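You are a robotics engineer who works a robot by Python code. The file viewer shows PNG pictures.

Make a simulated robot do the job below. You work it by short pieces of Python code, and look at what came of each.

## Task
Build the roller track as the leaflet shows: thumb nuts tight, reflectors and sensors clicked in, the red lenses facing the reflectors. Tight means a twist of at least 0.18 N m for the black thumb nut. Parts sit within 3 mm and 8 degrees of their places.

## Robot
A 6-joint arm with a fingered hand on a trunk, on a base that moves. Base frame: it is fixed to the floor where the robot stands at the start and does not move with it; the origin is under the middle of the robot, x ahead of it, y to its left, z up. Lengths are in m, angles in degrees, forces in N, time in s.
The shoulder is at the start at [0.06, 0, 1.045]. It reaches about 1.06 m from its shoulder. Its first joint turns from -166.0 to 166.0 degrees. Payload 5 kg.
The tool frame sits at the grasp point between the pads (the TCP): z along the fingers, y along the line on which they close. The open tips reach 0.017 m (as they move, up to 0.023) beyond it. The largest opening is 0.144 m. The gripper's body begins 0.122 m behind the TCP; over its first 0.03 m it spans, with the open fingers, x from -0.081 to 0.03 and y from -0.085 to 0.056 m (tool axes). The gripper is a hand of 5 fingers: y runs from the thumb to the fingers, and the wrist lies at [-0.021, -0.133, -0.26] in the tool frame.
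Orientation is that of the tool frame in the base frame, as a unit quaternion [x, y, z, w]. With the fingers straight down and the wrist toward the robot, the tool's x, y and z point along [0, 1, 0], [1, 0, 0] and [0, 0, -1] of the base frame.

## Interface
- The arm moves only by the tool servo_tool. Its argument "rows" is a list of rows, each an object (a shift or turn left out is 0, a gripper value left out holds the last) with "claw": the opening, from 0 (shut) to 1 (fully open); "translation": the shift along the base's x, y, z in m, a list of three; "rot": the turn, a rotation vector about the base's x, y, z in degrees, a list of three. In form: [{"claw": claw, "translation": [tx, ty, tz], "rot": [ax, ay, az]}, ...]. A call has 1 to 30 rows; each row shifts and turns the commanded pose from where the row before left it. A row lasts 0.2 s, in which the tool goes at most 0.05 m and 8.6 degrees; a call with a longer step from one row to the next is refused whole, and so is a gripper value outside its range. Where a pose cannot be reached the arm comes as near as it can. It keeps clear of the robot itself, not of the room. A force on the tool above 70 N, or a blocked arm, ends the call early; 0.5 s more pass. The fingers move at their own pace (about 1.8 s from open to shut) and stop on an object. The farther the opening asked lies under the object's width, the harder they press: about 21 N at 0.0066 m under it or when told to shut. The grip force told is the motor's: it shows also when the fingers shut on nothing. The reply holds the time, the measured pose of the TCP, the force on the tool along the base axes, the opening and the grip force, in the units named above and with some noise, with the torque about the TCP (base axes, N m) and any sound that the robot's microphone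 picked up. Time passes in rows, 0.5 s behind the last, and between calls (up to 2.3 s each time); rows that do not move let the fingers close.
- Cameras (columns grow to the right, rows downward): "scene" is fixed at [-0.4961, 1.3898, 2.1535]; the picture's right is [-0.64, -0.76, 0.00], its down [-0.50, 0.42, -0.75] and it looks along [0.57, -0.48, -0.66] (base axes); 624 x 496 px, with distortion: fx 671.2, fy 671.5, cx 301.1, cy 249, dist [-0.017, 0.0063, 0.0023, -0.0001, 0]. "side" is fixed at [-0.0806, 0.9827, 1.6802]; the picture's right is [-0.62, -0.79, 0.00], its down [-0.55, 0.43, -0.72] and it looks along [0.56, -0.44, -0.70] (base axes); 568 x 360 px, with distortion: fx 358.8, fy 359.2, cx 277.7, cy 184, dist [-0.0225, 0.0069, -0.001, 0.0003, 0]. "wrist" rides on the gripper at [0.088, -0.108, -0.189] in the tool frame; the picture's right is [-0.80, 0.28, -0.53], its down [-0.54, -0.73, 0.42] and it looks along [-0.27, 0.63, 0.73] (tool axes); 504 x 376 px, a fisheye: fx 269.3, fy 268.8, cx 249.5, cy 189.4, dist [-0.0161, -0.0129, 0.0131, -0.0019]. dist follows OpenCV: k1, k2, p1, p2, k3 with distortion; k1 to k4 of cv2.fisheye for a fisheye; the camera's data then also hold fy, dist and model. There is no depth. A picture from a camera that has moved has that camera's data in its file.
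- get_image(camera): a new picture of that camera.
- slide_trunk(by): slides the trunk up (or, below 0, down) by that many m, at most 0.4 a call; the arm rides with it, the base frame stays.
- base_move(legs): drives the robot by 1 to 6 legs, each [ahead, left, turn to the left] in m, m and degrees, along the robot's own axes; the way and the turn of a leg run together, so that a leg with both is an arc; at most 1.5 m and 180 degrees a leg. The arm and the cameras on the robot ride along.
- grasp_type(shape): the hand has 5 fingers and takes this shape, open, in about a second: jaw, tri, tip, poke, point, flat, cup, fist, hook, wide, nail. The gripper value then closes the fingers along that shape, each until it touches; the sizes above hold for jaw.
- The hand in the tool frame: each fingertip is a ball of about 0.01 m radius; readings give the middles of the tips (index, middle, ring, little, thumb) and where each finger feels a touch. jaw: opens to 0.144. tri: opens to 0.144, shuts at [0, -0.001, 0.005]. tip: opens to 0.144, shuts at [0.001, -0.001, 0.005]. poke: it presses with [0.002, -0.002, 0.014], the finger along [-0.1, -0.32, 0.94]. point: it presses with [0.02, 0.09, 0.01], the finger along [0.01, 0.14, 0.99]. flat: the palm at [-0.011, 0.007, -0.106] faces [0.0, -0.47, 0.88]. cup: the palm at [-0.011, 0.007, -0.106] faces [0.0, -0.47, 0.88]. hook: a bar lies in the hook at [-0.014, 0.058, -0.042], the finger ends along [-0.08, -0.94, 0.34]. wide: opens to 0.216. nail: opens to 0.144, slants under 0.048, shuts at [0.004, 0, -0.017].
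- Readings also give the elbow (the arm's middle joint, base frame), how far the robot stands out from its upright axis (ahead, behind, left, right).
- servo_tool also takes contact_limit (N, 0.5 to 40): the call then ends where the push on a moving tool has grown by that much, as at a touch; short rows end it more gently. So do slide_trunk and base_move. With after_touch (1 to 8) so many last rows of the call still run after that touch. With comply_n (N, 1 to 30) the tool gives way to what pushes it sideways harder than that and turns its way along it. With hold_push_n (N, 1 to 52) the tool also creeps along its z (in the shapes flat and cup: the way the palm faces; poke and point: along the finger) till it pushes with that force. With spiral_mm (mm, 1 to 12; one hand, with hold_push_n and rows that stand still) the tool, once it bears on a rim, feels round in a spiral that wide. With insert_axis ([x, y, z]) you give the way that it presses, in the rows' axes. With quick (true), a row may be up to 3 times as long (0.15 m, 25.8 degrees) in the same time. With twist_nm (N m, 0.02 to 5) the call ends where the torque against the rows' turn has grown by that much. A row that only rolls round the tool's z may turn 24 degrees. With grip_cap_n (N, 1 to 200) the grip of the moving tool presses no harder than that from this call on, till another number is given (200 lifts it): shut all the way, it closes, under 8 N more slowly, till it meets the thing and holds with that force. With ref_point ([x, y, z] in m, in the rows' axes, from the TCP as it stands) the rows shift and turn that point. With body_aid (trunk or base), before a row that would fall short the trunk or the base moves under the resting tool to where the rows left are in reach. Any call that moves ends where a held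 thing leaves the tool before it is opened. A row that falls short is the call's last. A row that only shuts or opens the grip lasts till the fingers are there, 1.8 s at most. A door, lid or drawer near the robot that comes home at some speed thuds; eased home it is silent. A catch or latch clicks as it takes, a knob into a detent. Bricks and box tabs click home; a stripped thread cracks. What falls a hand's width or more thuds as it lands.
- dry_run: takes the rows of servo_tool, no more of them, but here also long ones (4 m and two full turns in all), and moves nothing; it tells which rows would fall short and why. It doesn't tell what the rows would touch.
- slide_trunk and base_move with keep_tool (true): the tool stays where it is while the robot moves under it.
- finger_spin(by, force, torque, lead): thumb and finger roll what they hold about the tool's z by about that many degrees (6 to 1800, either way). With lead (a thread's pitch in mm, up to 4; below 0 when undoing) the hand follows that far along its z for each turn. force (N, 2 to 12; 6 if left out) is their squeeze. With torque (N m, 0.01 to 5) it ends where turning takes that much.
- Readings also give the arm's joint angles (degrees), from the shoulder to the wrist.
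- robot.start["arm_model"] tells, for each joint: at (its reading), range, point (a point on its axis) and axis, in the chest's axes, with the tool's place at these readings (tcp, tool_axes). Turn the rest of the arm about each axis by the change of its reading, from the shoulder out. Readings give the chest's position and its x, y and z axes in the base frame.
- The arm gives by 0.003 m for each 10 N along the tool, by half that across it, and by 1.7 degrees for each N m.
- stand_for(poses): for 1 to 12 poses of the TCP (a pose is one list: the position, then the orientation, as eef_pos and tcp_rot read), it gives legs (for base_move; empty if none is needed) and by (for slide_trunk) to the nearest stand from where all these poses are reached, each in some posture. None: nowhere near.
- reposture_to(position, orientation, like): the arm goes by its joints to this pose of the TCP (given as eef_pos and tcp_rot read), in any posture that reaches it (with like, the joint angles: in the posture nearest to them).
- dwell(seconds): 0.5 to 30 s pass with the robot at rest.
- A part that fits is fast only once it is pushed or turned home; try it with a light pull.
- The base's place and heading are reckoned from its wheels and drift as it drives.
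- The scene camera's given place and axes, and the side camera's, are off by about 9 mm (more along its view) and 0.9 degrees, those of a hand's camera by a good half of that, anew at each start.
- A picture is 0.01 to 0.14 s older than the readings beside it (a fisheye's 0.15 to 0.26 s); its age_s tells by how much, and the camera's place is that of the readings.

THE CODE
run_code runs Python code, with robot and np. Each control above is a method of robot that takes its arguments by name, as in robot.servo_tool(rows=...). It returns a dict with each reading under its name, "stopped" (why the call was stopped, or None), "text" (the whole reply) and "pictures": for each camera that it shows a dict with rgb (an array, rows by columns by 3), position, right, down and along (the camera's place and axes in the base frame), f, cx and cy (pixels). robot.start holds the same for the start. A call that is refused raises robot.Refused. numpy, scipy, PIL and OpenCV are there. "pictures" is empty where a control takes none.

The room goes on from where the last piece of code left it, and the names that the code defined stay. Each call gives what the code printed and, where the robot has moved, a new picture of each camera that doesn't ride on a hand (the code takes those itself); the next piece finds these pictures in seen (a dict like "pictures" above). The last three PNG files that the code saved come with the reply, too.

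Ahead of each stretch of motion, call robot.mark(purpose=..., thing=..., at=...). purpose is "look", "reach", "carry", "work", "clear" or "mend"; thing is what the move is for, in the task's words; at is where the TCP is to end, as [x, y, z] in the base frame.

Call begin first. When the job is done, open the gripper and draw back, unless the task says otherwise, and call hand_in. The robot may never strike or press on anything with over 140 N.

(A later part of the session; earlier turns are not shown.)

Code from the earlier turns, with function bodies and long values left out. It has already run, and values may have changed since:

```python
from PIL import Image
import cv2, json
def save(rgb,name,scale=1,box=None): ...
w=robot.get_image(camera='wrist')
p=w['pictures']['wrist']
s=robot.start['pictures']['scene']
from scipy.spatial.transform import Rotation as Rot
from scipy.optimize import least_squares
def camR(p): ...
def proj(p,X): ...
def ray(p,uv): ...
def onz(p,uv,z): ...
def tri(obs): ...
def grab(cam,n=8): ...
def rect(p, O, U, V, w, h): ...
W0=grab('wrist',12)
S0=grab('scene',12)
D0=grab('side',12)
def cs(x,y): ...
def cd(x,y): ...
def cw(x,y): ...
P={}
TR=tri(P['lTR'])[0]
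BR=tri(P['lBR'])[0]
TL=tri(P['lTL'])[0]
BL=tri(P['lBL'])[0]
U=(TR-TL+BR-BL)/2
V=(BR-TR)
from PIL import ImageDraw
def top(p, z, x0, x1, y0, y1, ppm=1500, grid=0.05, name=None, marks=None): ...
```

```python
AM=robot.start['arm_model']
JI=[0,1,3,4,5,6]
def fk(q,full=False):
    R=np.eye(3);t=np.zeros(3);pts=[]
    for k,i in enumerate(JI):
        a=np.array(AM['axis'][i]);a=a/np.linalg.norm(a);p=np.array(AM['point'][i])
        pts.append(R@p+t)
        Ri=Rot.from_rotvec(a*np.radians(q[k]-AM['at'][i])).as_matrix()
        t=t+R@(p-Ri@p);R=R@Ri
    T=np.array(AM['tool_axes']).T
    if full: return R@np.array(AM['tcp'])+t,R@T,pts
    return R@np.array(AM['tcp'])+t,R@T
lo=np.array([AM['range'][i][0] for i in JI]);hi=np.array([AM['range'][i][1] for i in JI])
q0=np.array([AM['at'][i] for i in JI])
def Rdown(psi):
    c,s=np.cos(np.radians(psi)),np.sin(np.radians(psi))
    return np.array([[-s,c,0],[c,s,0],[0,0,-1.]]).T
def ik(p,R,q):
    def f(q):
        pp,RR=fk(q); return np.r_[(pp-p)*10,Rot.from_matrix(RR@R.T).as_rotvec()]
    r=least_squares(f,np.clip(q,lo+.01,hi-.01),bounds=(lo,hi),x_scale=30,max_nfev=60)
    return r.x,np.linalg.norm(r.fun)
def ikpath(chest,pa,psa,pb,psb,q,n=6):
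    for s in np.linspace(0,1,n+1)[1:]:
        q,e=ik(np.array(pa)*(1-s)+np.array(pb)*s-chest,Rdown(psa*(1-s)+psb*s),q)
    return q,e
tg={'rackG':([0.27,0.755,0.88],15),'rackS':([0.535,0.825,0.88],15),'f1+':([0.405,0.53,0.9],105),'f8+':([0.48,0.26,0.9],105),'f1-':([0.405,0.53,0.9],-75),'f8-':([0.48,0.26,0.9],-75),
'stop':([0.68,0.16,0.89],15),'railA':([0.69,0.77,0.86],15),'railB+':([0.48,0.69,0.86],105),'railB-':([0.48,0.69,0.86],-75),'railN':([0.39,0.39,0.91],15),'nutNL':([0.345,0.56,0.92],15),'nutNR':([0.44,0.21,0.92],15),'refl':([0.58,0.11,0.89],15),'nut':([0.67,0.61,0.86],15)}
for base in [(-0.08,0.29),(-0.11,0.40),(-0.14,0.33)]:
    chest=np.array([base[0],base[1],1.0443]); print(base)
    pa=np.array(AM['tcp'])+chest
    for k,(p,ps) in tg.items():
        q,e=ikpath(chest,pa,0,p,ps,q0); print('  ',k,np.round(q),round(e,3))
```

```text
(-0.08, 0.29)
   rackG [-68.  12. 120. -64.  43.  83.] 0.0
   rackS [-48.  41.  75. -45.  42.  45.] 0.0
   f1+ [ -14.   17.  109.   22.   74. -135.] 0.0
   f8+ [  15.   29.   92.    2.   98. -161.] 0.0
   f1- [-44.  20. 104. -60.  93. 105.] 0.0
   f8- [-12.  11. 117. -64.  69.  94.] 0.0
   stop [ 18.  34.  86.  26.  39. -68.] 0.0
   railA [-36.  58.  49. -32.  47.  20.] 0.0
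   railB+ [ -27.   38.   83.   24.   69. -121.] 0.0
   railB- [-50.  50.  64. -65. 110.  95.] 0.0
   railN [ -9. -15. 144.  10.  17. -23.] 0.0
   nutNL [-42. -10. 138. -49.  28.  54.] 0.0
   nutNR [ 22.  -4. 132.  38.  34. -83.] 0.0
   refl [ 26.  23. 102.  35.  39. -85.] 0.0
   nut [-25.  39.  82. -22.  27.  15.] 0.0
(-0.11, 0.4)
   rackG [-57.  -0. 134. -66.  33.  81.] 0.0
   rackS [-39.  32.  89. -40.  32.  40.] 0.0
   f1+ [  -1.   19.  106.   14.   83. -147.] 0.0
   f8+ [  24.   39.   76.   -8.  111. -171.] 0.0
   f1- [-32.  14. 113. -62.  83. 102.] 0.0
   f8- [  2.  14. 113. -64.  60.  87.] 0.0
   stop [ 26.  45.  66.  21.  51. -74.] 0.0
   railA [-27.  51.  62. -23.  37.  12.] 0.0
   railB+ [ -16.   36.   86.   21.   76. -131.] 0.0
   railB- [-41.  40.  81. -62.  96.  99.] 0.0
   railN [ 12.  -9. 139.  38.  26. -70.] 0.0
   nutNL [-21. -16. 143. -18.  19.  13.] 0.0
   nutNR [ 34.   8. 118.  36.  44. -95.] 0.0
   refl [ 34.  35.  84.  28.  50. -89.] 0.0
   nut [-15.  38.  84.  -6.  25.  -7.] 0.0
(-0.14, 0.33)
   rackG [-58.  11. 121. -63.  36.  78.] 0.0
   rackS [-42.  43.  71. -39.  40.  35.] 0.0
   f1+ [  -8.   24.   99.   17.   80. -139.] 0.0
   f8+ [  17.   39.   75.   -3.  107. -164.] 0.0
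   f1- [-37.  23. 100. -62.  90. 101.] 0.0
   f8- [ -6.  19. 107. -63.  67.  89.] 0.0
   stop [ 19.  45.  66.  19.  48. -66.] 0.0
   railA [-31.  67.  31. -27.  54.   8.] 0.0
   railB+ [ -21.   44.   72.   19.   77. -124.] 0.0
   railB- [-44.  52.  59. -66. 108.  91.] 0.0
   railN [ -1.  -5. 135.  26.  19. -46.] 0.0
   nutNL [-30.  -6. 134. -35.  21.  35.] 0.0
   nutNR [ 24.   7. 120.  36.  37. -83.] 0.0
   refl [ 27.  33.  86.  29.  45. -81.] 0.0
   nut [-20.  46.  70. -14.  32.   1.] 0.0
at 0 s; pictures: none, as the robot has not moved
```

```python
ims=[]
for p in (S0,D0):
    im=Image.fromarray(p['rgb']).resize((p['rgb'].shape[1]*2,p['rgb'].shape[0]*2)); d=ImageDraw.Draw(im)
    for c,col in (((0,0),'yellow'),((-0.13,0.32),'red')):
        a=np.linspace(0,2*np.pi,80)
        for z in (0,0.25):
            uv=proj(p,np.c_[c[0]+.319*np.cos(a),c[1]+.319*np.sin(a),a*0+z])*2
            d.line([tuple(x) for x in uv],fill=col)
    ims.append(im)
ims[0].save('a.png');ims[1].save('b.png')
def Q(psi): return list(Rot.from_matrix(Rdown(psi)).as_quat())
print(robot.stand_for(poses=[list(p)+Q(ps) for k,(p,ps) in tg.items() if '+' not in k][:12])['text'])
```

```text
legs: [[-0.075, 0.375, 0.0]]
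by: 0.0
at 0 s; pictures: scene, side, a.png, b.png
```

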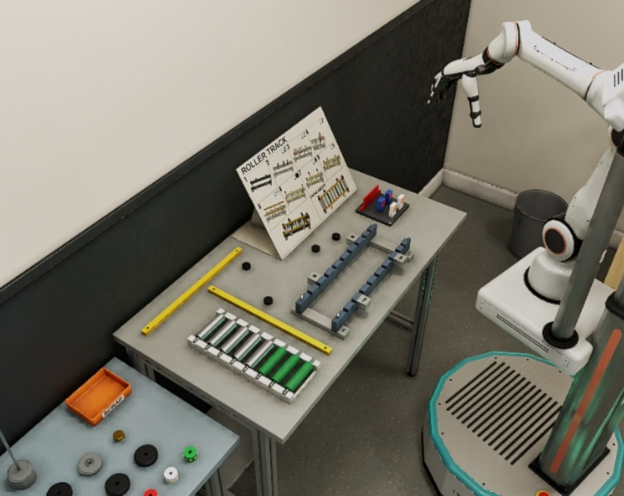

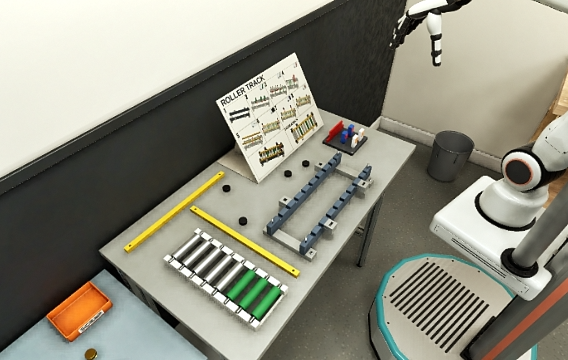

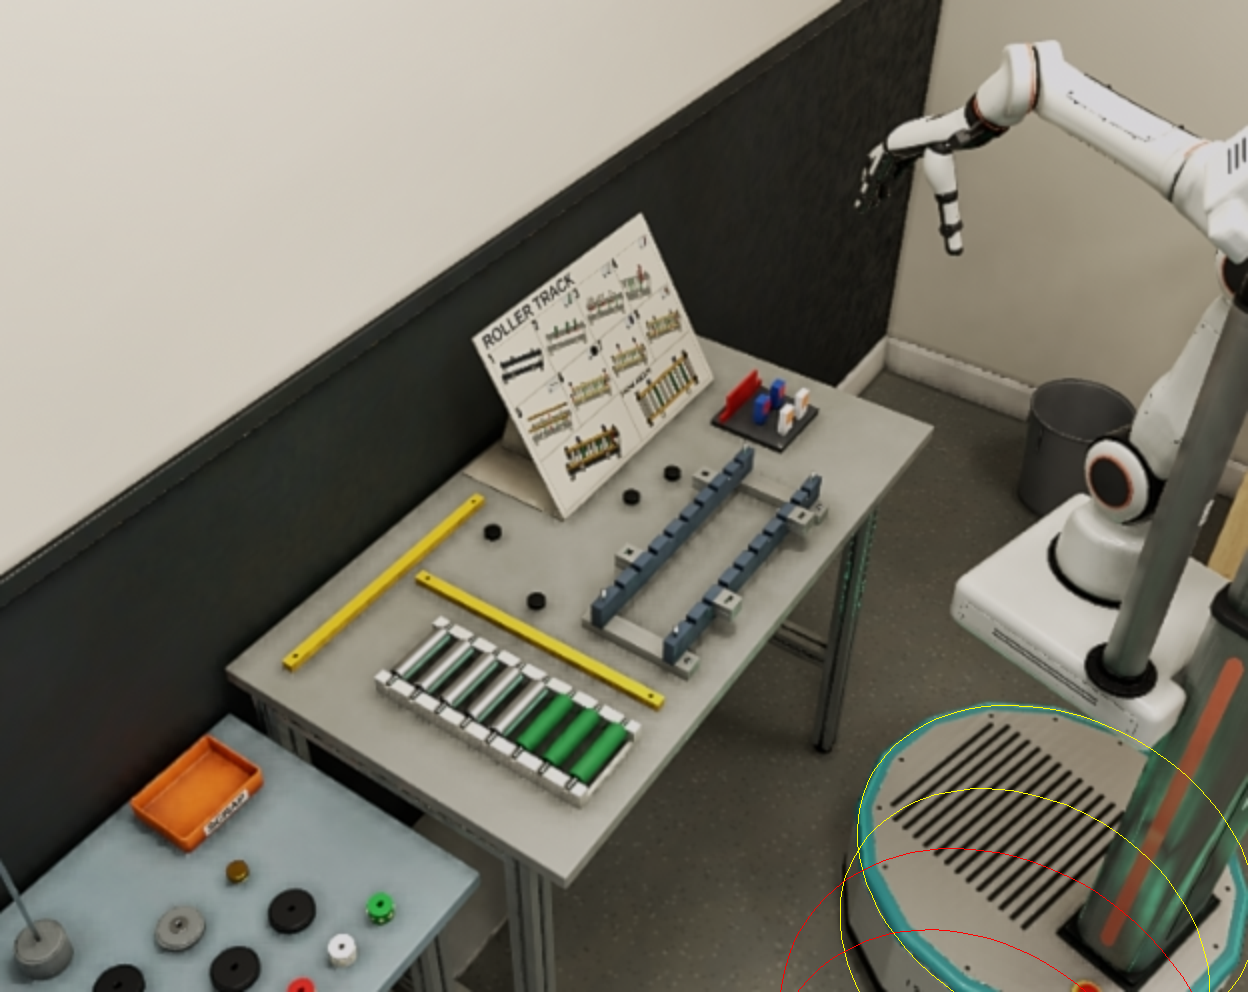

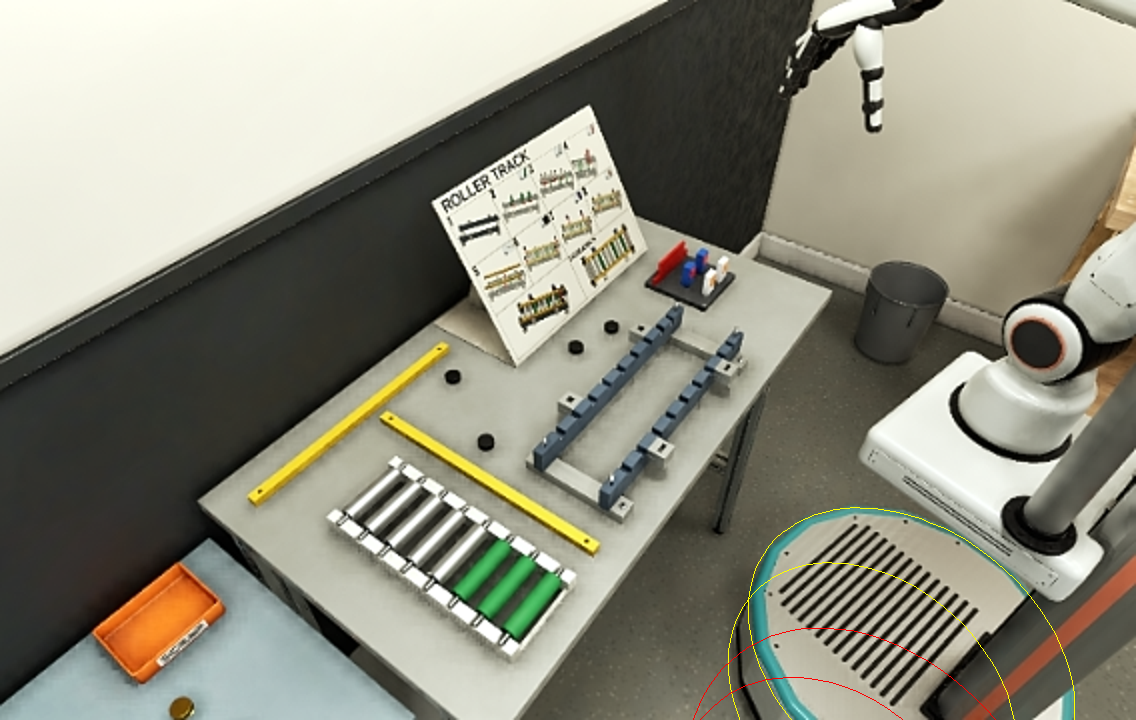

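```python
robot.mark(purpose='reach',thing='green roller',at=[0.39,0.41,1.18])
r=robot.base_move(legs=[[-0.087,0.334,15]])
print(r['text'])
PICS={'W0':W0,'S0':S0,'D0':D0}
def wpic(name,r,n=6,scale=3):
    p=grab('wrist',n); p['tcp']=np.array(r['eef_pos']); p['quat']=np.array(r['tcp_rot']); p['tips']=np.array(r['fingertips']); PICS[name]=p
    save(p['rgb'],name+'.png',scale); return p
W1=wpic('W1',r)
print({k:v for k,v in W1.items() if k!='rgb'})
```

```text
t: 2.3
eef_pos: [0.3876, 0.4058, 1.1802]
tcp_rot: [0.611, 0.792, -0.002, 0.001]
contact_force: [0.0, -0.5, 1.0]
torque: [0.0, -0.02, 0.01]
grip_width: 0.1435
grasp_force: 0.1
shape: jaw
fingertips: [[0.0091, 0.0815, 0.0047], [-0.0164, 0.0817, 0.0061], [-0.039, 0.0831, 0.0002], [-0.0607, 0.0799, -0.026], [-0.0001, -0.0831, 0.0029]]
joint angles: [12.0, -18.0, 0.0, 106.8, -8.9, 64.6, -32.2]
elbow: [-0.1451, 0.3316, 1.3941]
trunk travel left (down, up): [-0.454, 0.136]
robot x, y, heading: [-0.1271, 0.3217, 14.7]
stands out: [0.631, 0.319, 0.319, 0.319]
chest position: [-0.1319, 0.3201, 1.0432]
chest axes: [[0.967, 0.2549, -0.0005], [-0.2549, 0.967, -0.0001], [0.0004, 0.0002, 1.0]]
{'position': array([0.2611, 0.4622, 1.3696]), 'right': array([ 0.4759, -0.6972,  0.5362]), 'down': array([-0.5646, -0.7096, -0.4215]), 'along': array([ 0.6743, -0.1021, -0.7313]), 'f': 269.3, 'cx': 249.5, 'cy': 189.4, 'fy': 268.8, 'dist': array([-0.0161, -0.0129,  0.0131, -0.0019]), 'model': 'fisheye', 'age_s': 0.196, 'tcp': array([0.3876, 0.4058, 1.1802]), 'quat': array([ 0.611,  0.792, -0.002,  0.001]), 'tips': array([[ 0.0091,  0.0815,  0.0047],
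       [-0.0164,  0.0817,  0.0061],
       [-0.039 ,  0.0831,  0.0002],
       [-0.0607,  0.0799, -0.026 ],
       [-0.0001, -0.0831,  0.0029]])}
at 2 s; pictures: scene, side, W1.png
```

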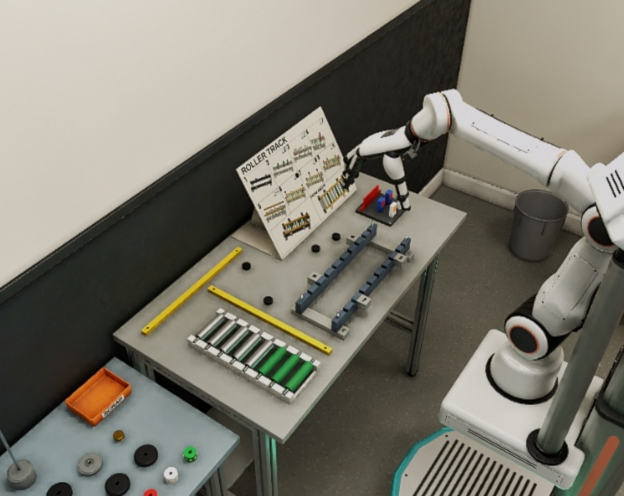

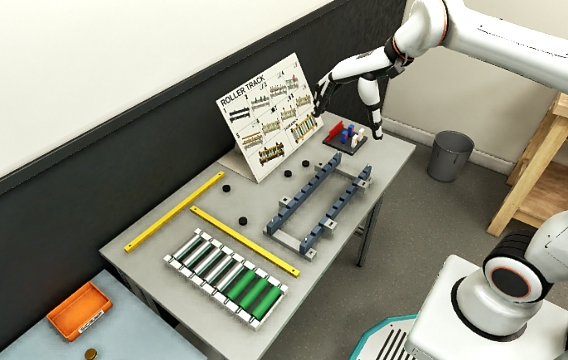

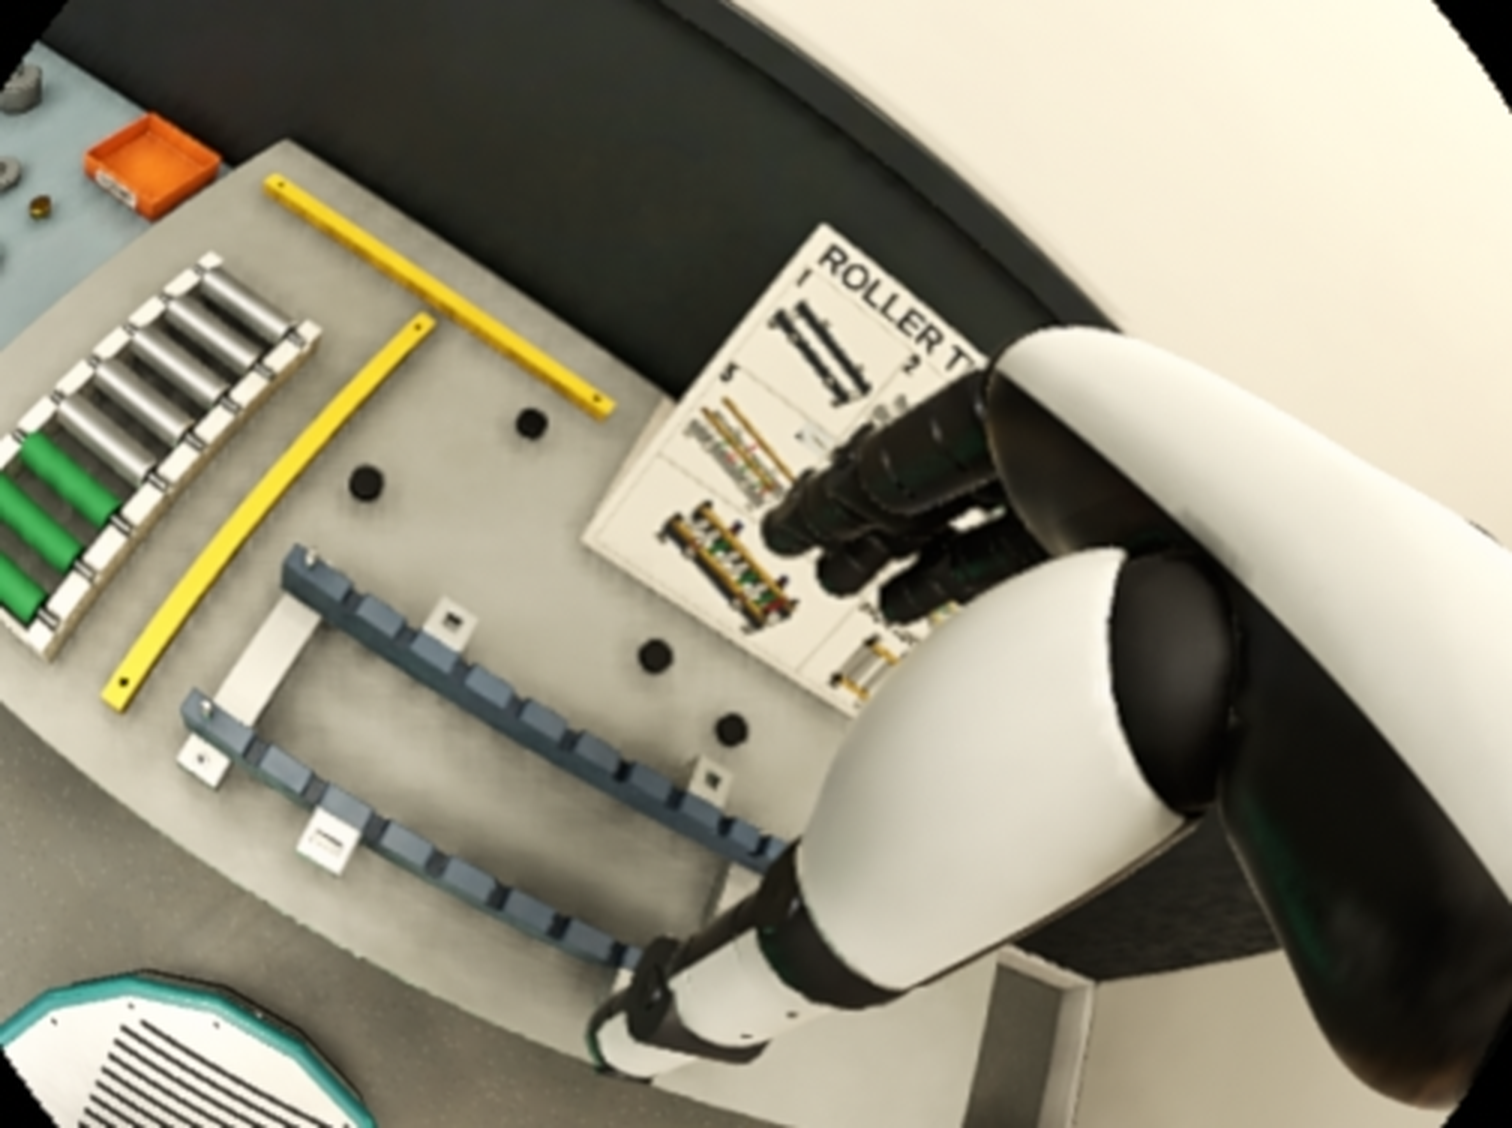

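```python
def zoom(p,box,s,name=None,pts=None,lines=None,tick=10,gamma=None):
    rgb=p['rgb']
    if gamma: rgb=(255*(rgb/255.)**gamma).astype(np.uint8)
    im=Image.fromarray(rgb).crop(box); im=im.resize((im.width*s,im.height*s),Image.BICUBIC); d=ImageDraw.Draw(im,'RGBA')
    f=lambda u,v:((u-box[0]+.5)*s,(v-box[1]+.5)*s)
    if tick:
        for u in range(-(-box[0]//tick)*tick,box[2],tick):
            x=f(u,0)[0]; d.line([(x,0),(x,8)],fill='red'); d.text((x+2,8),str(u),fill='red')
        for v in range(-(-box[1]//tick)*tick,box[3],tick):
            y=f(0,v)[1]; d.line([(0,y),(8,y)],fill='red'); d.text((10,y-5),str(v),fill='red')
    if pts is not None:
        for uv in proj(p,pts):
            x,y=f(*uv); d.line([(x-5,y),(x+5,y)],fill=(255,0,255,255)); d.line([(x,y-5),(x,y+5)],fill=(255,0,255,255))
    if lines is not None:
        for L in lines:
            L=np.array(L,float)
            if len(L)<8: L=np.concatenate([np.linspace(L[i],L[i+1],8) for i in range(len(L)-1)])
            d.line([f(*uv) for uv in proj(p,L)],fill=(255,0,255,200))
    if name: im.save(name)
    return im
def unz(box,s): return lambda x,y: np.array([box[0]+x/s-.5,box[1]+y/s-.5])
zoom(W1,(0,40,210,250),7,'a.png');zoom(W1,(50,170,270,340),7,'b.png')
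Image.fromarray(rect(W1,TR-U*1.02-V*.02,U*1.04,V*1.04,1600,1150)).save('c.png')
```

```text
at 2 s; pictures: a.png, b.png, c.png
```

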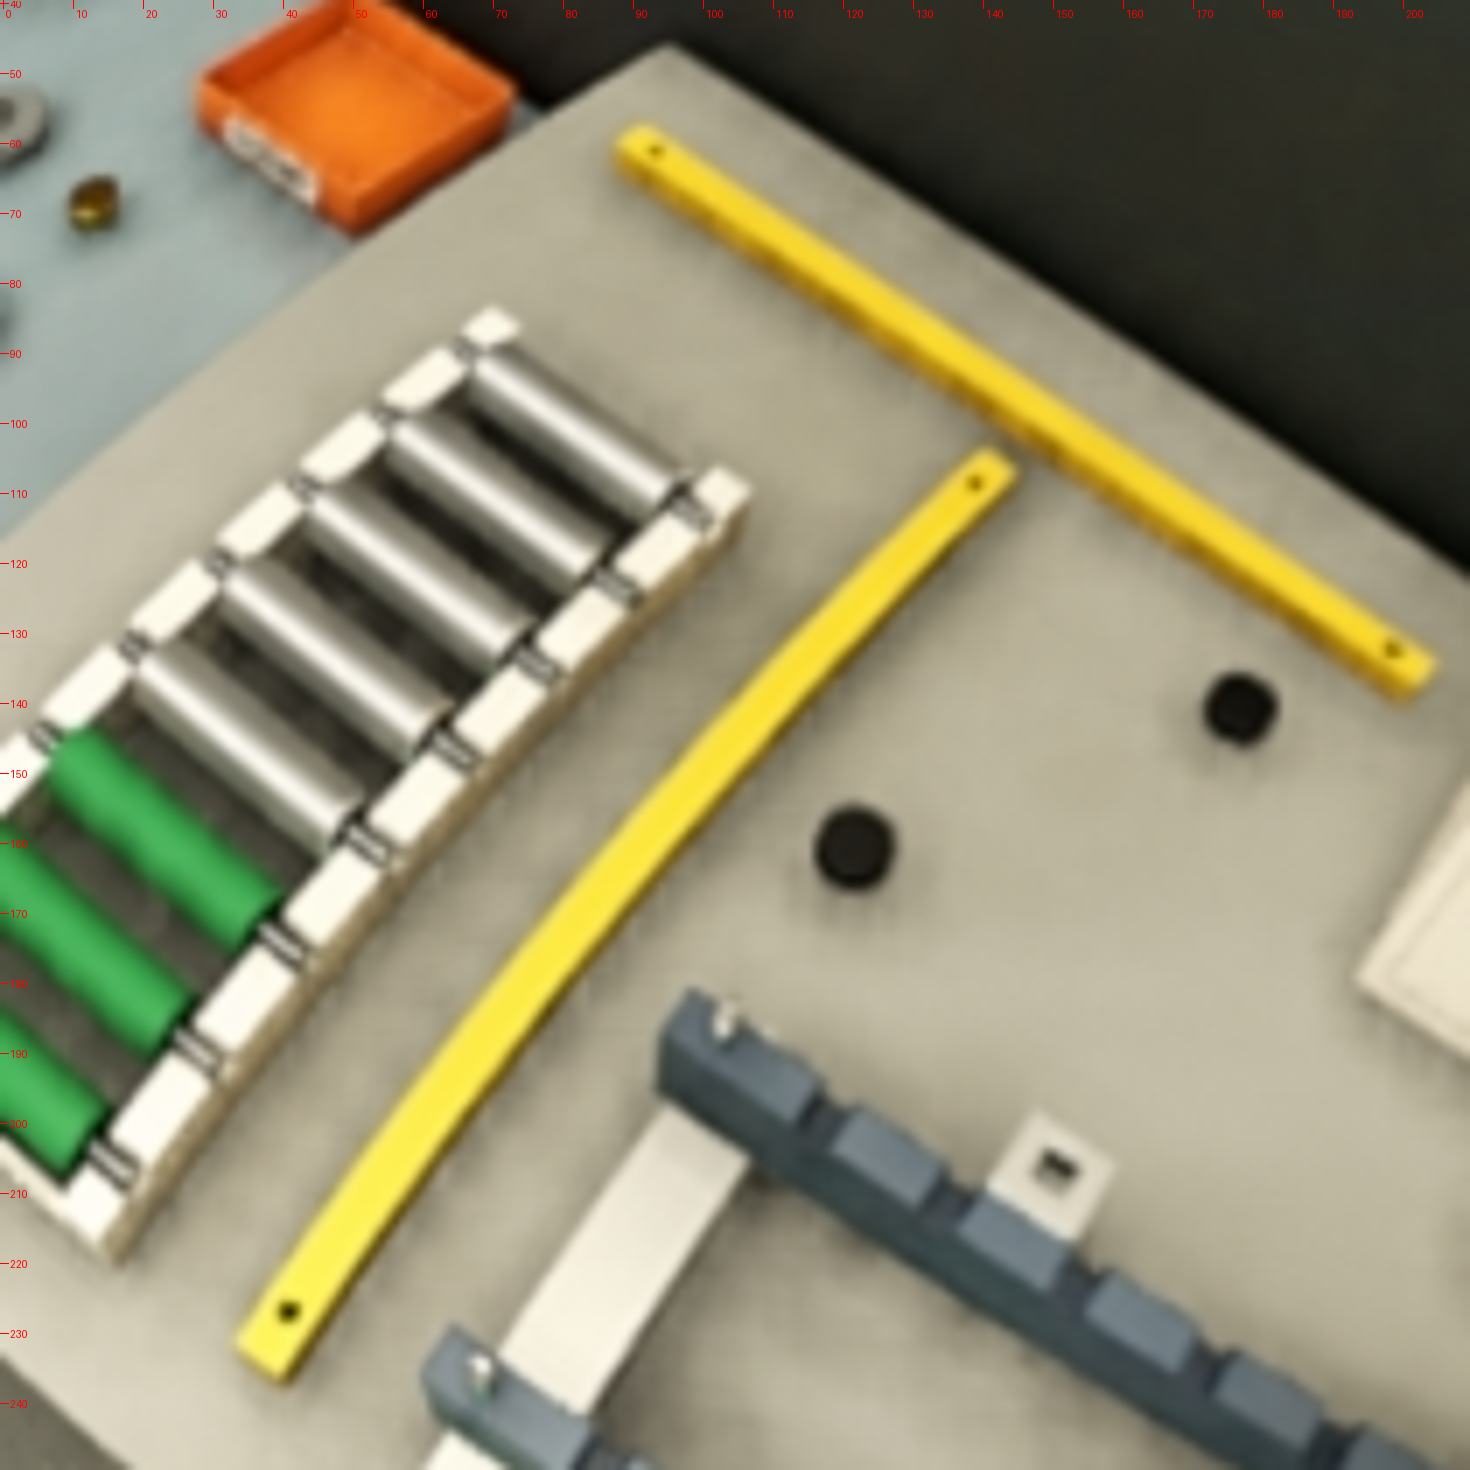

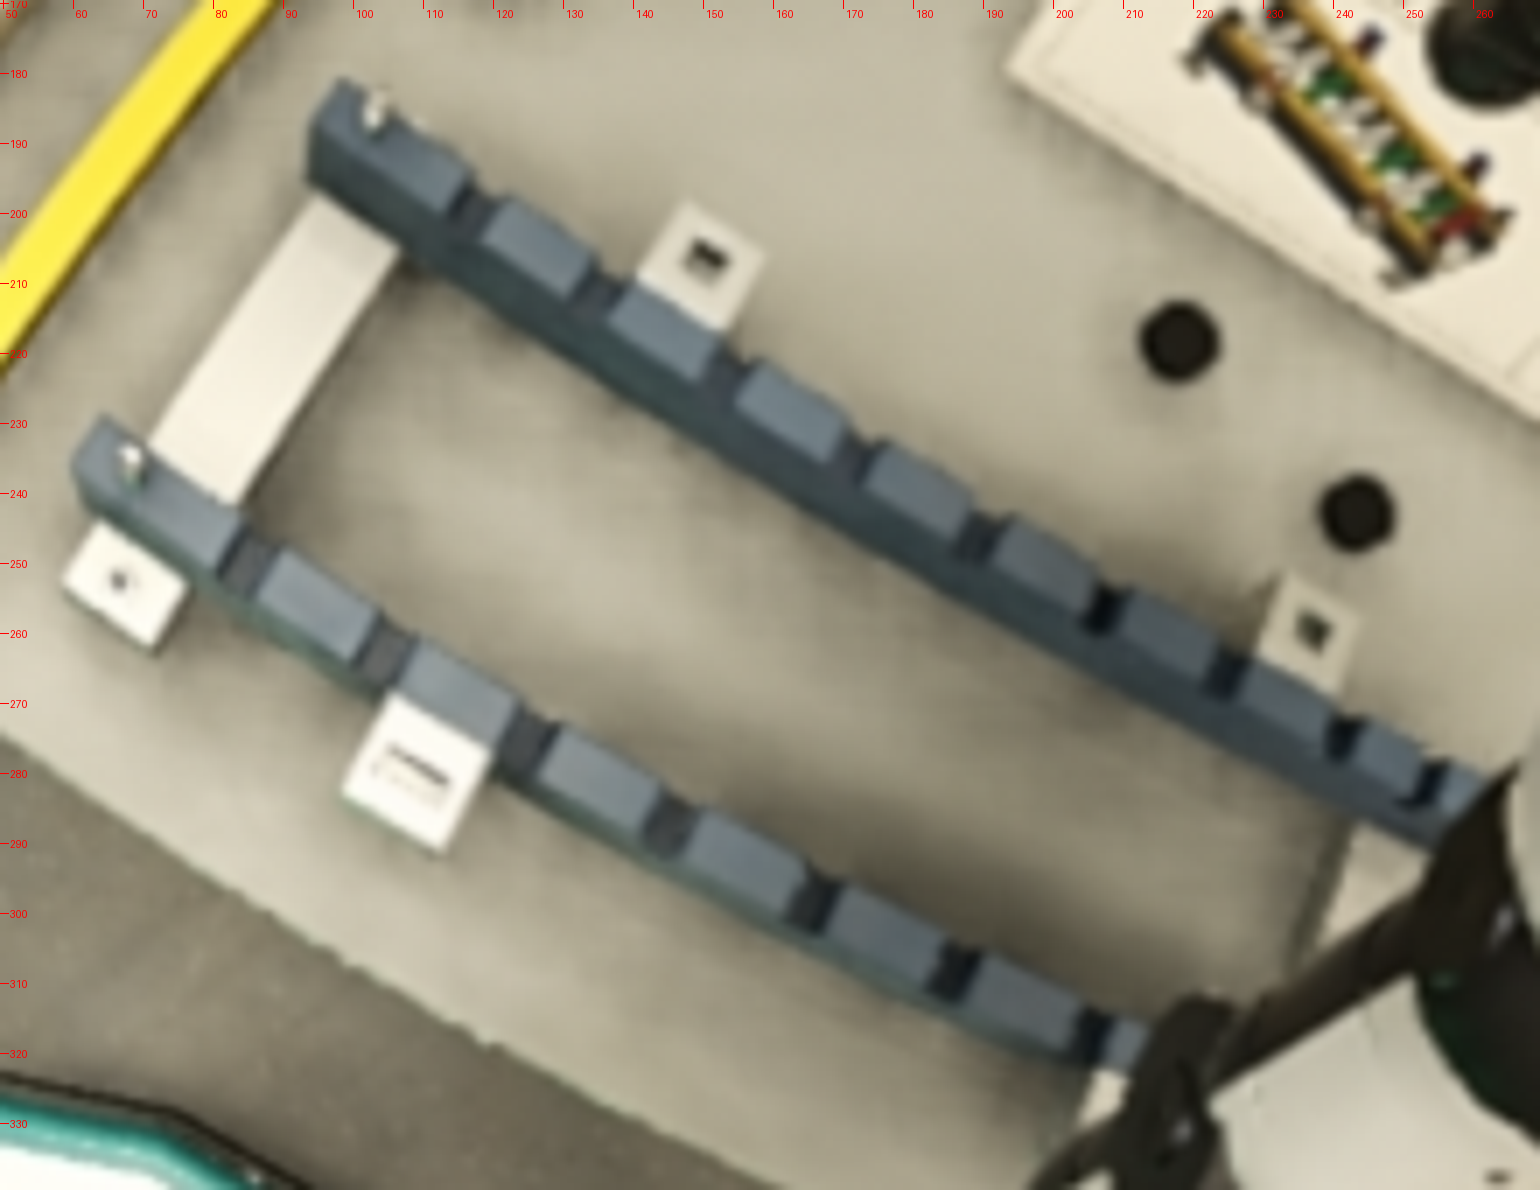

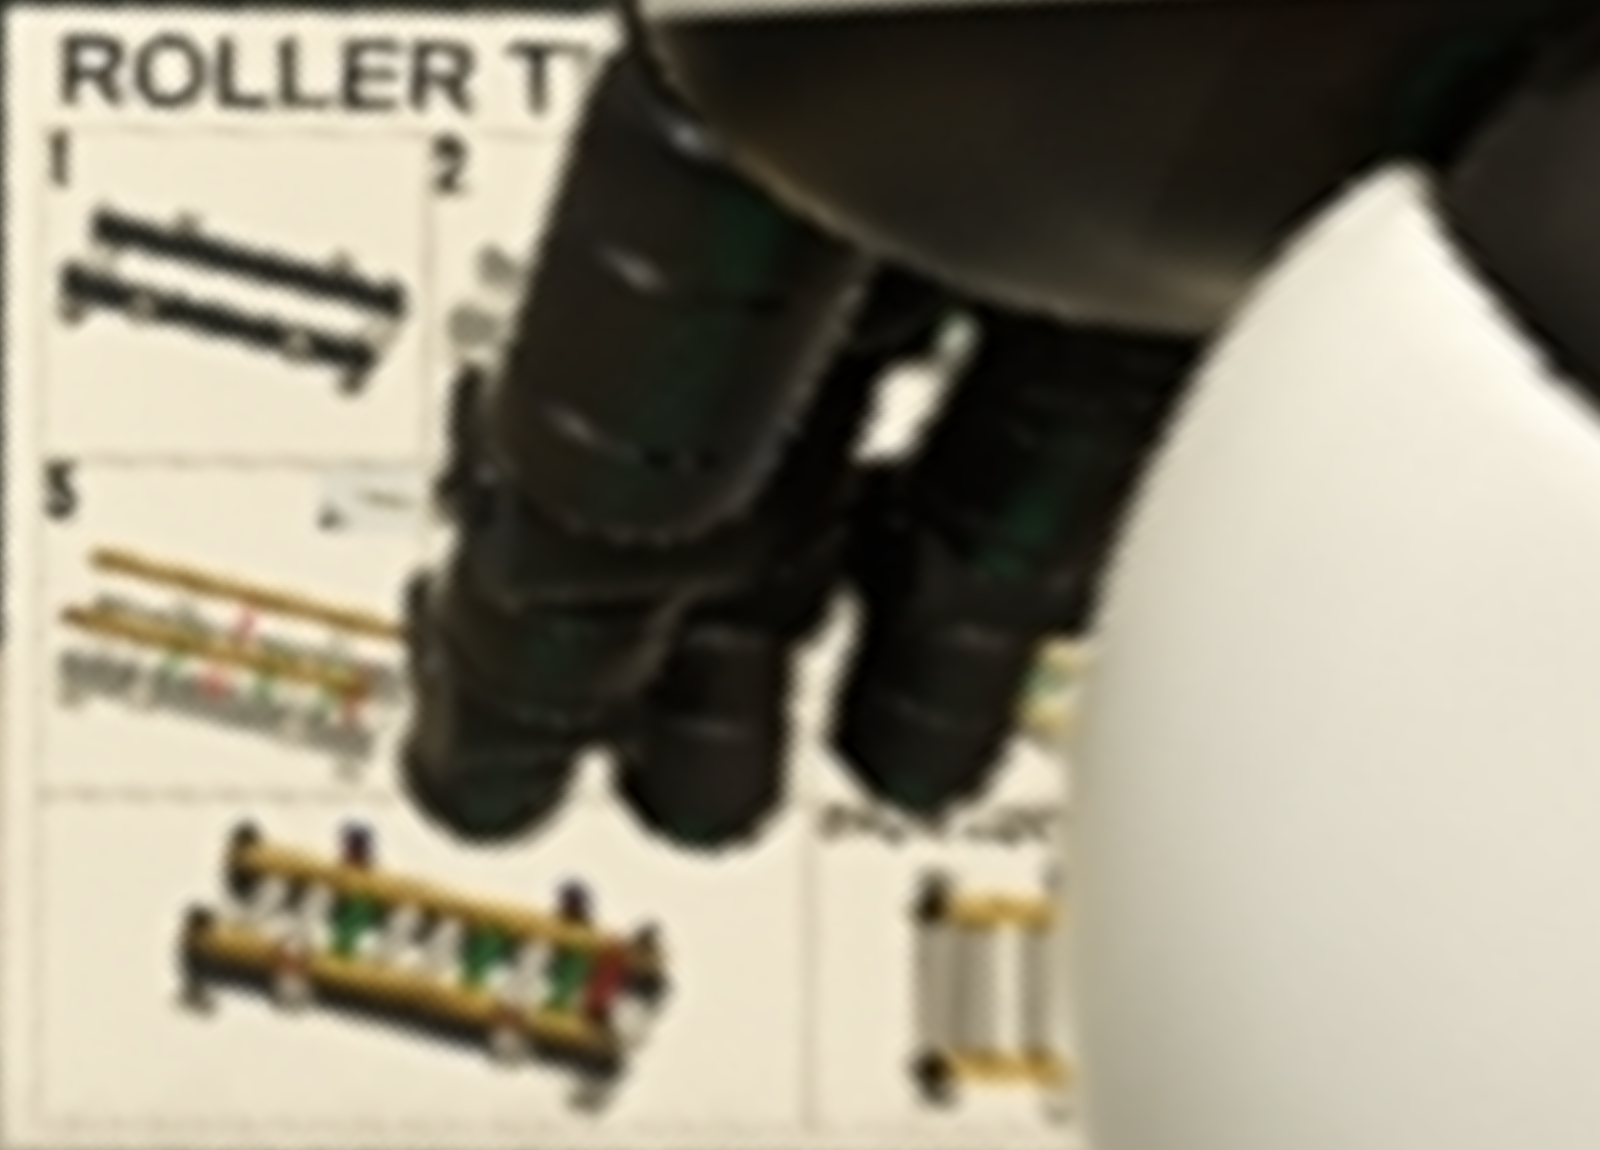

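```python
def blob(p,uv,rad,dark=True):
    g=p['rgb'].astype(float).mean(2); u,v=uv
    for it in range(3):
        U,V=np.meshgrid(np.arange(int(u-rad-2),int(u+rad+3)),np.arange(int(v-rad-2),int(v+rad+3)))
        m=np.hypot(U-u,V-v); G=g[V,U]
        ring=np.median(G[(m>rad-1)&(m<rad+.8)]); ins=m<=rad
        ext=G[ins].min() if dark else G[ins].max()
        w=np.clip(((G-ring)/(ext-ring)-.25)/.5,0,1 if rad>4 else 9)*ins
        u,v=(w*U).sum()/w.sum(),(w*V).sum()/w.sum()
    return np.array([u,v])
OBS={}
def ob(name,pic,uv,rad=None,sig=0.5):
    uv=np.array(uv,float)
    if rad: 
        u2=blob(PICS[pic],uv,rad)
        if np.linalg.norm(u2-uv)>1.5: print('far',name,pic,uv,u2)
        uv=u2; sig=0.25
    OBS.setdefault(name,{})[pic]=(uv,sig)
a=unz((0,40),7); b=unz((50,170),7); w0=unz((0,120),8); c3=unz((0,0),3)
for n,s_,d_,w_,rd in [('A1',(190,951),(159,822),a(656,151),2),('A2',(547,642),(518,538),a(1393,650),2),('B1',(455,796),(421,677),a(976,483),2),('B2',(902,1031),(813,922),a(290,1311),2.5),
   ('nut4',(585,704),(545,593),a(1240,709),7),('nut3',(673,842),(611,724),a(855,847),8),('nut2',(862,634),(792,534),b(1180,341),8),('nut1',(944,586),(862,493),b(1357,513),8),
   ('sq1',(858,744),(780,639),b(706,259),3.5),('sq2',(1010,587),(922,497),b(1313,632),3.5)]:
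    ob(n,'S0',cs(*s_),min(rd,6) if rd>4 else 2.5); ob(n,'D0',cd(*d_),min(rd,6) if rd>4 else 2.5); ob(n,'W1',w_,rd)
ob('nut1','W0',w0(267,256),8);ob('nut2','W0',w0(86,100),8);ob('sq2','W0',w0(34,345),3.8)
for k in ['lTR','lBR','lTL','lBL','tabR','tabFL']:
    for p,uv in P[k]: ob(k,[n for n in PICS if PICS[n] is p][0],uv,sig=0.8)
ob('lTL','W1',c3(824,222),sig=.8);ob('lBL','W1',b(1005,70),sig=.8);ob('tabFL','W1',a(668,42),sig=.8)
ob('stNL','W1',b(131,457));ob('stNL','S0',cs(952,899));ob('stNL','D0',cd(864,794))
ob('stFL','W1',b(375,100));ob('stFL','S0',cs(807,822));ob('stFL','D0',cd(730,718))
ob('stFR','W0',w0(222,500));ob('stFR','S0',cs(1091,531),sig=1);ob('stFR','D0',cd(995,450),sig=1)
ob('stNR','W0',w0(18,987));ob('stNR','S0',cs(1227,590),sig=1);ob('stNR','D0',cd(1112,499),sig=1)
def applyc(p,x):
    # x: translation(3, cam axes), rotvec(3, cam axes)
    R=camR(p); q=dict(p); q['position']=np.array(p['position'])+R.T@x[:3]
    R2=Rot.from_rotvec(x[3:6]).as_matrix()@R; q['right'],q['down'],q['along']=R2; return q
def applyodo(p,o):
    Rz=Rot.from_rotvec([0,0,o[2]]).as_matrix(); q=dict(p); q['position']=Rz@np.array(p['position'])+[o[0],o[1],0]
    for k in ['right','down','along']: q[k]=Rz@np.array(p[k])
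    return q
CAL={'S':np.zeros(6),'D':np.zeros(6),'W':np.zeros(6),'odo':np.zeros(3),'pp':{}}
def cam(name,C=None):
    C=C or CAL; p=applyc(PICS[name],C[name[0]])
    if name in C['pp']: p=applyc(p,C['pp'][name])
    if name=='W0': p=applyodo(p,C['odo'])
    return p
XYZ={}
def bundle(extra=None,verbose=True):
    names=[n for n in OBS if len(OBS[n])>=2]
    wp=sorted({p for n in names for p in OBS[n] if p[0]=='W'})
    X0=np.array([XYZ[n] if n in XYZ else tri([(cam(p),o[0]) for p,o in OBS[n].items()])[0] for n in names])
    bypic={}
    for i,n in enumerate(names):
        for p,(uv,s) in OBS[n].items(): bypic.setdefault(p,[]).append((i,uv,s))
    bp={p:(np.array([o[0] for o in v]),np.array([o[1] for o in v]),np.array([o[2] for o in v])) for p,v in bypic.items()}
    def un(x):
        C={'S':x[:6],'D':x[6:12],'W':x[12:18],'odo':x[18:21],'pp':{p:x[21+6*i:27+6*i] for i,p in enumerate(wp)}}
        return C,x[21+6*len(wp):].reshape(-1,3)
    d=np.pi/180
    sg=np.r_[[.008,.008,.012,.7*d,.7*d,.7*d]*2,[.003,.003,.004,.35*d,.35*d,.35*d],[.006,.006,.4*d],[.0003]*3*0,np.tile([.0003]*3+[.04*d]*3,len(wp))]
    def f(x):
        C,X=un(x); r=[x[:len(sg)]/sg]
        for p,(idx,uv,s) in bp.items(): r.append(((proj(cam(p,C),X[idx])-uv)/s[:,None]).ravel())
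        if extra: r.append(extra(dict(zip(names,X)),C))
        return np.concatenate(r)
    x0=np.r_[CAL['S'],CAL['D'],CAL['W'],CAL['odo'],np.concatenate([CAL['pp'].get(p,np.zeros(6)) for p in wp]),X0.ravel()]
    res=least_squares(f,x0,x_scale=0.003,loss='soft_l1',f_scale=2)
    C,X=un(res.x); CAL.update(C); XYZ.update(dict(zip(names,X)))
    cov=np.linalg.inv(res.jac.T@res.jac); sd=np.sqrt(np.diag(cov))
    for k in 'SDW': print(k,np.round(C[k][:3]*1000,1),np.round(C[k][3:]/d,2))
    print('W sd',np.round(sd[12:15]*1000,1),np.round(sd[15:18]/d,2),'odo',C['odo'],'cost',res.cost)
    if verbose:
      for i,n in enumerate(names):
        print(n,X[i],'T',T(X[i]),'sd',np.round(sd[len(sg)+3*i:len(sg)+3*i+3]*1000,1),{p:tuple(np.round(proj(cam(p),X[i])[0]-o[0],1).tolist()) for p,o in OBS[n].items() if np.linalg.norm(proj(cam(p),X[i])[0]-o[0])>0.6})
TH=np.radians(15); RT=np.array([[np.cos(TH),-np.sin(TH),0],[np.sin(TH),np.cos(TH),0],[0,0,1]])
def T(X): return np.array(X)@RT     # base -> table axes (v,u,z)
def B(X): return np.array(X)@RT.T
def ex(X,C):
    z=[X[k][2] for k in ['A1','A2','B1','B2']]; n=[X['nut%d'%i][2] for i in (1,2,3,4)]; s=[X[k][2] for k in ['stNL','stFL','stNR','stFR']]
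    return np.r_[np.array(z)-np.mean(z),np.array(n)-np.mean(n),np.array(s)-np.mean(s),X['sq1'][2]-X['sq2'][2],X['tabR'][2]-X['tabFL'][2],np.linalg.norm(X['A1']-X['A2'])-np.linalg.norm(X['B1']-X['B2'])]/0.0003
bundle(ex)
print(np.linalg.norm(XYZ['A1']-XYZ['A2']),np.linalg.norm(XYZ['stNL']-XYZ['stNR']),np.linalg.norm(XYZ['stFL']-XYZ['stFR']))
```

```text
S [ 0.4 -9.7 -6.7] [ 0.29 -0.28  0.06]
D [ 1.6 -1.1 -6.1] [-0.02 -0.18 -0.41]
W [-0.9  0.7  1.8] [-0.05 -0.06  0.37]
W sd [2.9 2.9 3.9] [0.2  0.24 0.21] odo [-0.0073  0.0028  0.0024] cost 16.226319076643094
A1 [0.639  0.9391 0.8695] T [0.8602 0.7417 0.8695] sd [5.8 4.9 5.6] {}
A2 [0.7315 0.588  0.8696] T [0.8588 0.3787 0.8696] sd [6.3 4.1 5.6] {}
B1 [0.6454 0.7291 0.8695] T [0.8121 0.5372 0.8695] sd [5.6 4.1 5.6] {}
B2 [0.2951 0.634  0.8695] T [0.4491 0.536  0.8695] sd [3.9 3.2 5.6] {}
nut4 [0.6665 0.6036 0.8641] T [0.8    0.4105 0.8641] sd [5.8 3.9 5.7] {}
nut3 [0.5191 0.6399 0.8641] T [0.6671 0.4838 0.8641] sd [4.9 3.6 5.7] {}
nut2 [0.596 0.403 0.864] T [0.68  0.235 0.864] sd [5.4 4.  5.7] {}
nut1 [0.5969 0.3216 0.8641] T [0.6598 0.1561 0.8641] sd [5.5 4.2 5.7] {}
sq1 [0.4727 0.5171 0.9161] T [0.5904 0.3771 0.9161] sd [4.5 3.4 5.3] {}
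sq2 [0.523  0.3266 0.9161] T [0.5897 0.1802 0.9161] sd [5.  4.  5.3] {}
lTR [0.8736 0.1453 1.1198] T [ 0.8814 -0.0858  1.1198] sd [7.6 5.6 5. ] {}
lBR [0.7325 0.107  0.8617] T [ 0.7352 -0.0862  0.8617] sd [6.9 5.6 6.8] {'D0': (-0.7, -0.3), 'W0': (-0.3, 0.7)}
lTL [0.7692 0.545  1.1178] T [0.8841 0.3274 1.1178] sd [6.8 4.2 4.9] {}
lBL [0.6246 0.5061 0.8623] T [0.7344 0.3272 0.8623] sd [6.3 4.2 6.9] {}
tabR [ 0.4249 -0.077   0.8551] T [ 0.3905 -0.1844  0.8551] sd [5.5 6.1 6.1] {}
tabFL [0.6895 1.0145 0.8551] T [0.9286 0.8015 0.8551] sd [6.7 5.5 6.1] {'W1': (-0.7, 0.5)}
stNL [0.3196 0.5726 0.9309] T [0.4569 0.4704 0.9309] sd [3.9 3.2 5.3] {'S0': (0.0, -0.8)}
stFL [0.4264 0.6013 0.931 ] T [0.5674 0.4705 0.931 ] sd [4.3 3.4 5.3] {}
stFR [0.5215 0.2521 0.931 ] T [0.569  0.1085 0.931 ] sd [5.1 4.3 5.3] {'S0': (-0.6, -0.2), 'D0': (-1.1, -0.7)}
stNR [0.4128 0.2238 0.931 ] T [0.4567 0.1093 0.931 ] sd [4.8 4.3 5.3] {}
0.3630171716068673 0.36104433185730145 0.36193160912319505
at 2 s; pictures: none, as the robot has not moved
```

```python
def topT(p,z,v0,v1,u0,u1,ppm=3000,grid=0.02,name=None,marks=None,gamma=None):
    w=int(round((u1-u0)*ppm));h=int(round((v1-v0)*ppm))
    a=rect(p,B([v1,u1,z]),B([0,u0-u1,0]),B([v0-v1,0,0]),w,h)
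    if gamma: a=(255*(a/255.)**gamma).astype(np.uint8)
    im=Image.fromarray(a); d=ImageDraw.Draw(im,'RGBA')
    if grid:
        for y in np.arange(np.ceil(u0/grid)*grid,u1,grid):
            u=(u1-y)*ppm; d.line([(u,0),(u,h)],fill=(0,255,255,50)); d.text((u+2,2),'%.3f'%y,fill=(255,0,0,255))
        for x in np.arange(np.ceil(v0/grid)*grid,v1,grid):
            v=(v1-x)*ppm; d.line([(0,v),(w,v)],fill=(0,255,255,50)); d.text((2,v+2),'%.3f'%x,fill=(255,0,0,255))
    if marks is not None:
        for m in marks:
            u=(u1-m[1])*ppm; v=(v1-m[0])*ppm; d.line([(u-6,v),(u+6,v)],fill=(255,0,255,255)); d.line([(u,v-6),(u,v+6)],fill=(255,0,255,255))
    if name: im.save(name)
    return im
def hcat(ims,name):
    im=Image.new('RGB',(sum(i.width for i in ims),max(i.height for i in ims)));x=0
    for i in ims: im.paste(i,(x,0));x+=i.width
    im.save(name)
def vcat(ims,name):
    im=Image.new('RGB',(max(i.width for i in ims),sum(i.height for i in ims)));x=0
    for i in ims: im.paste(i,(0,x));x+=i.height
    im.save(name)
hcat([topT(cam(n),0.88,0.42,0.80,0.56,0.74,3000) for n in ('W1','S0','D0')],'a.png')
vcat([topT(cam(n),0.915,0.41,0.62,0.08,0.50,3000) for n in ('W1','D0')],'b.png')
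```

```text
at 2 s; pictures: a.png, b.png
```

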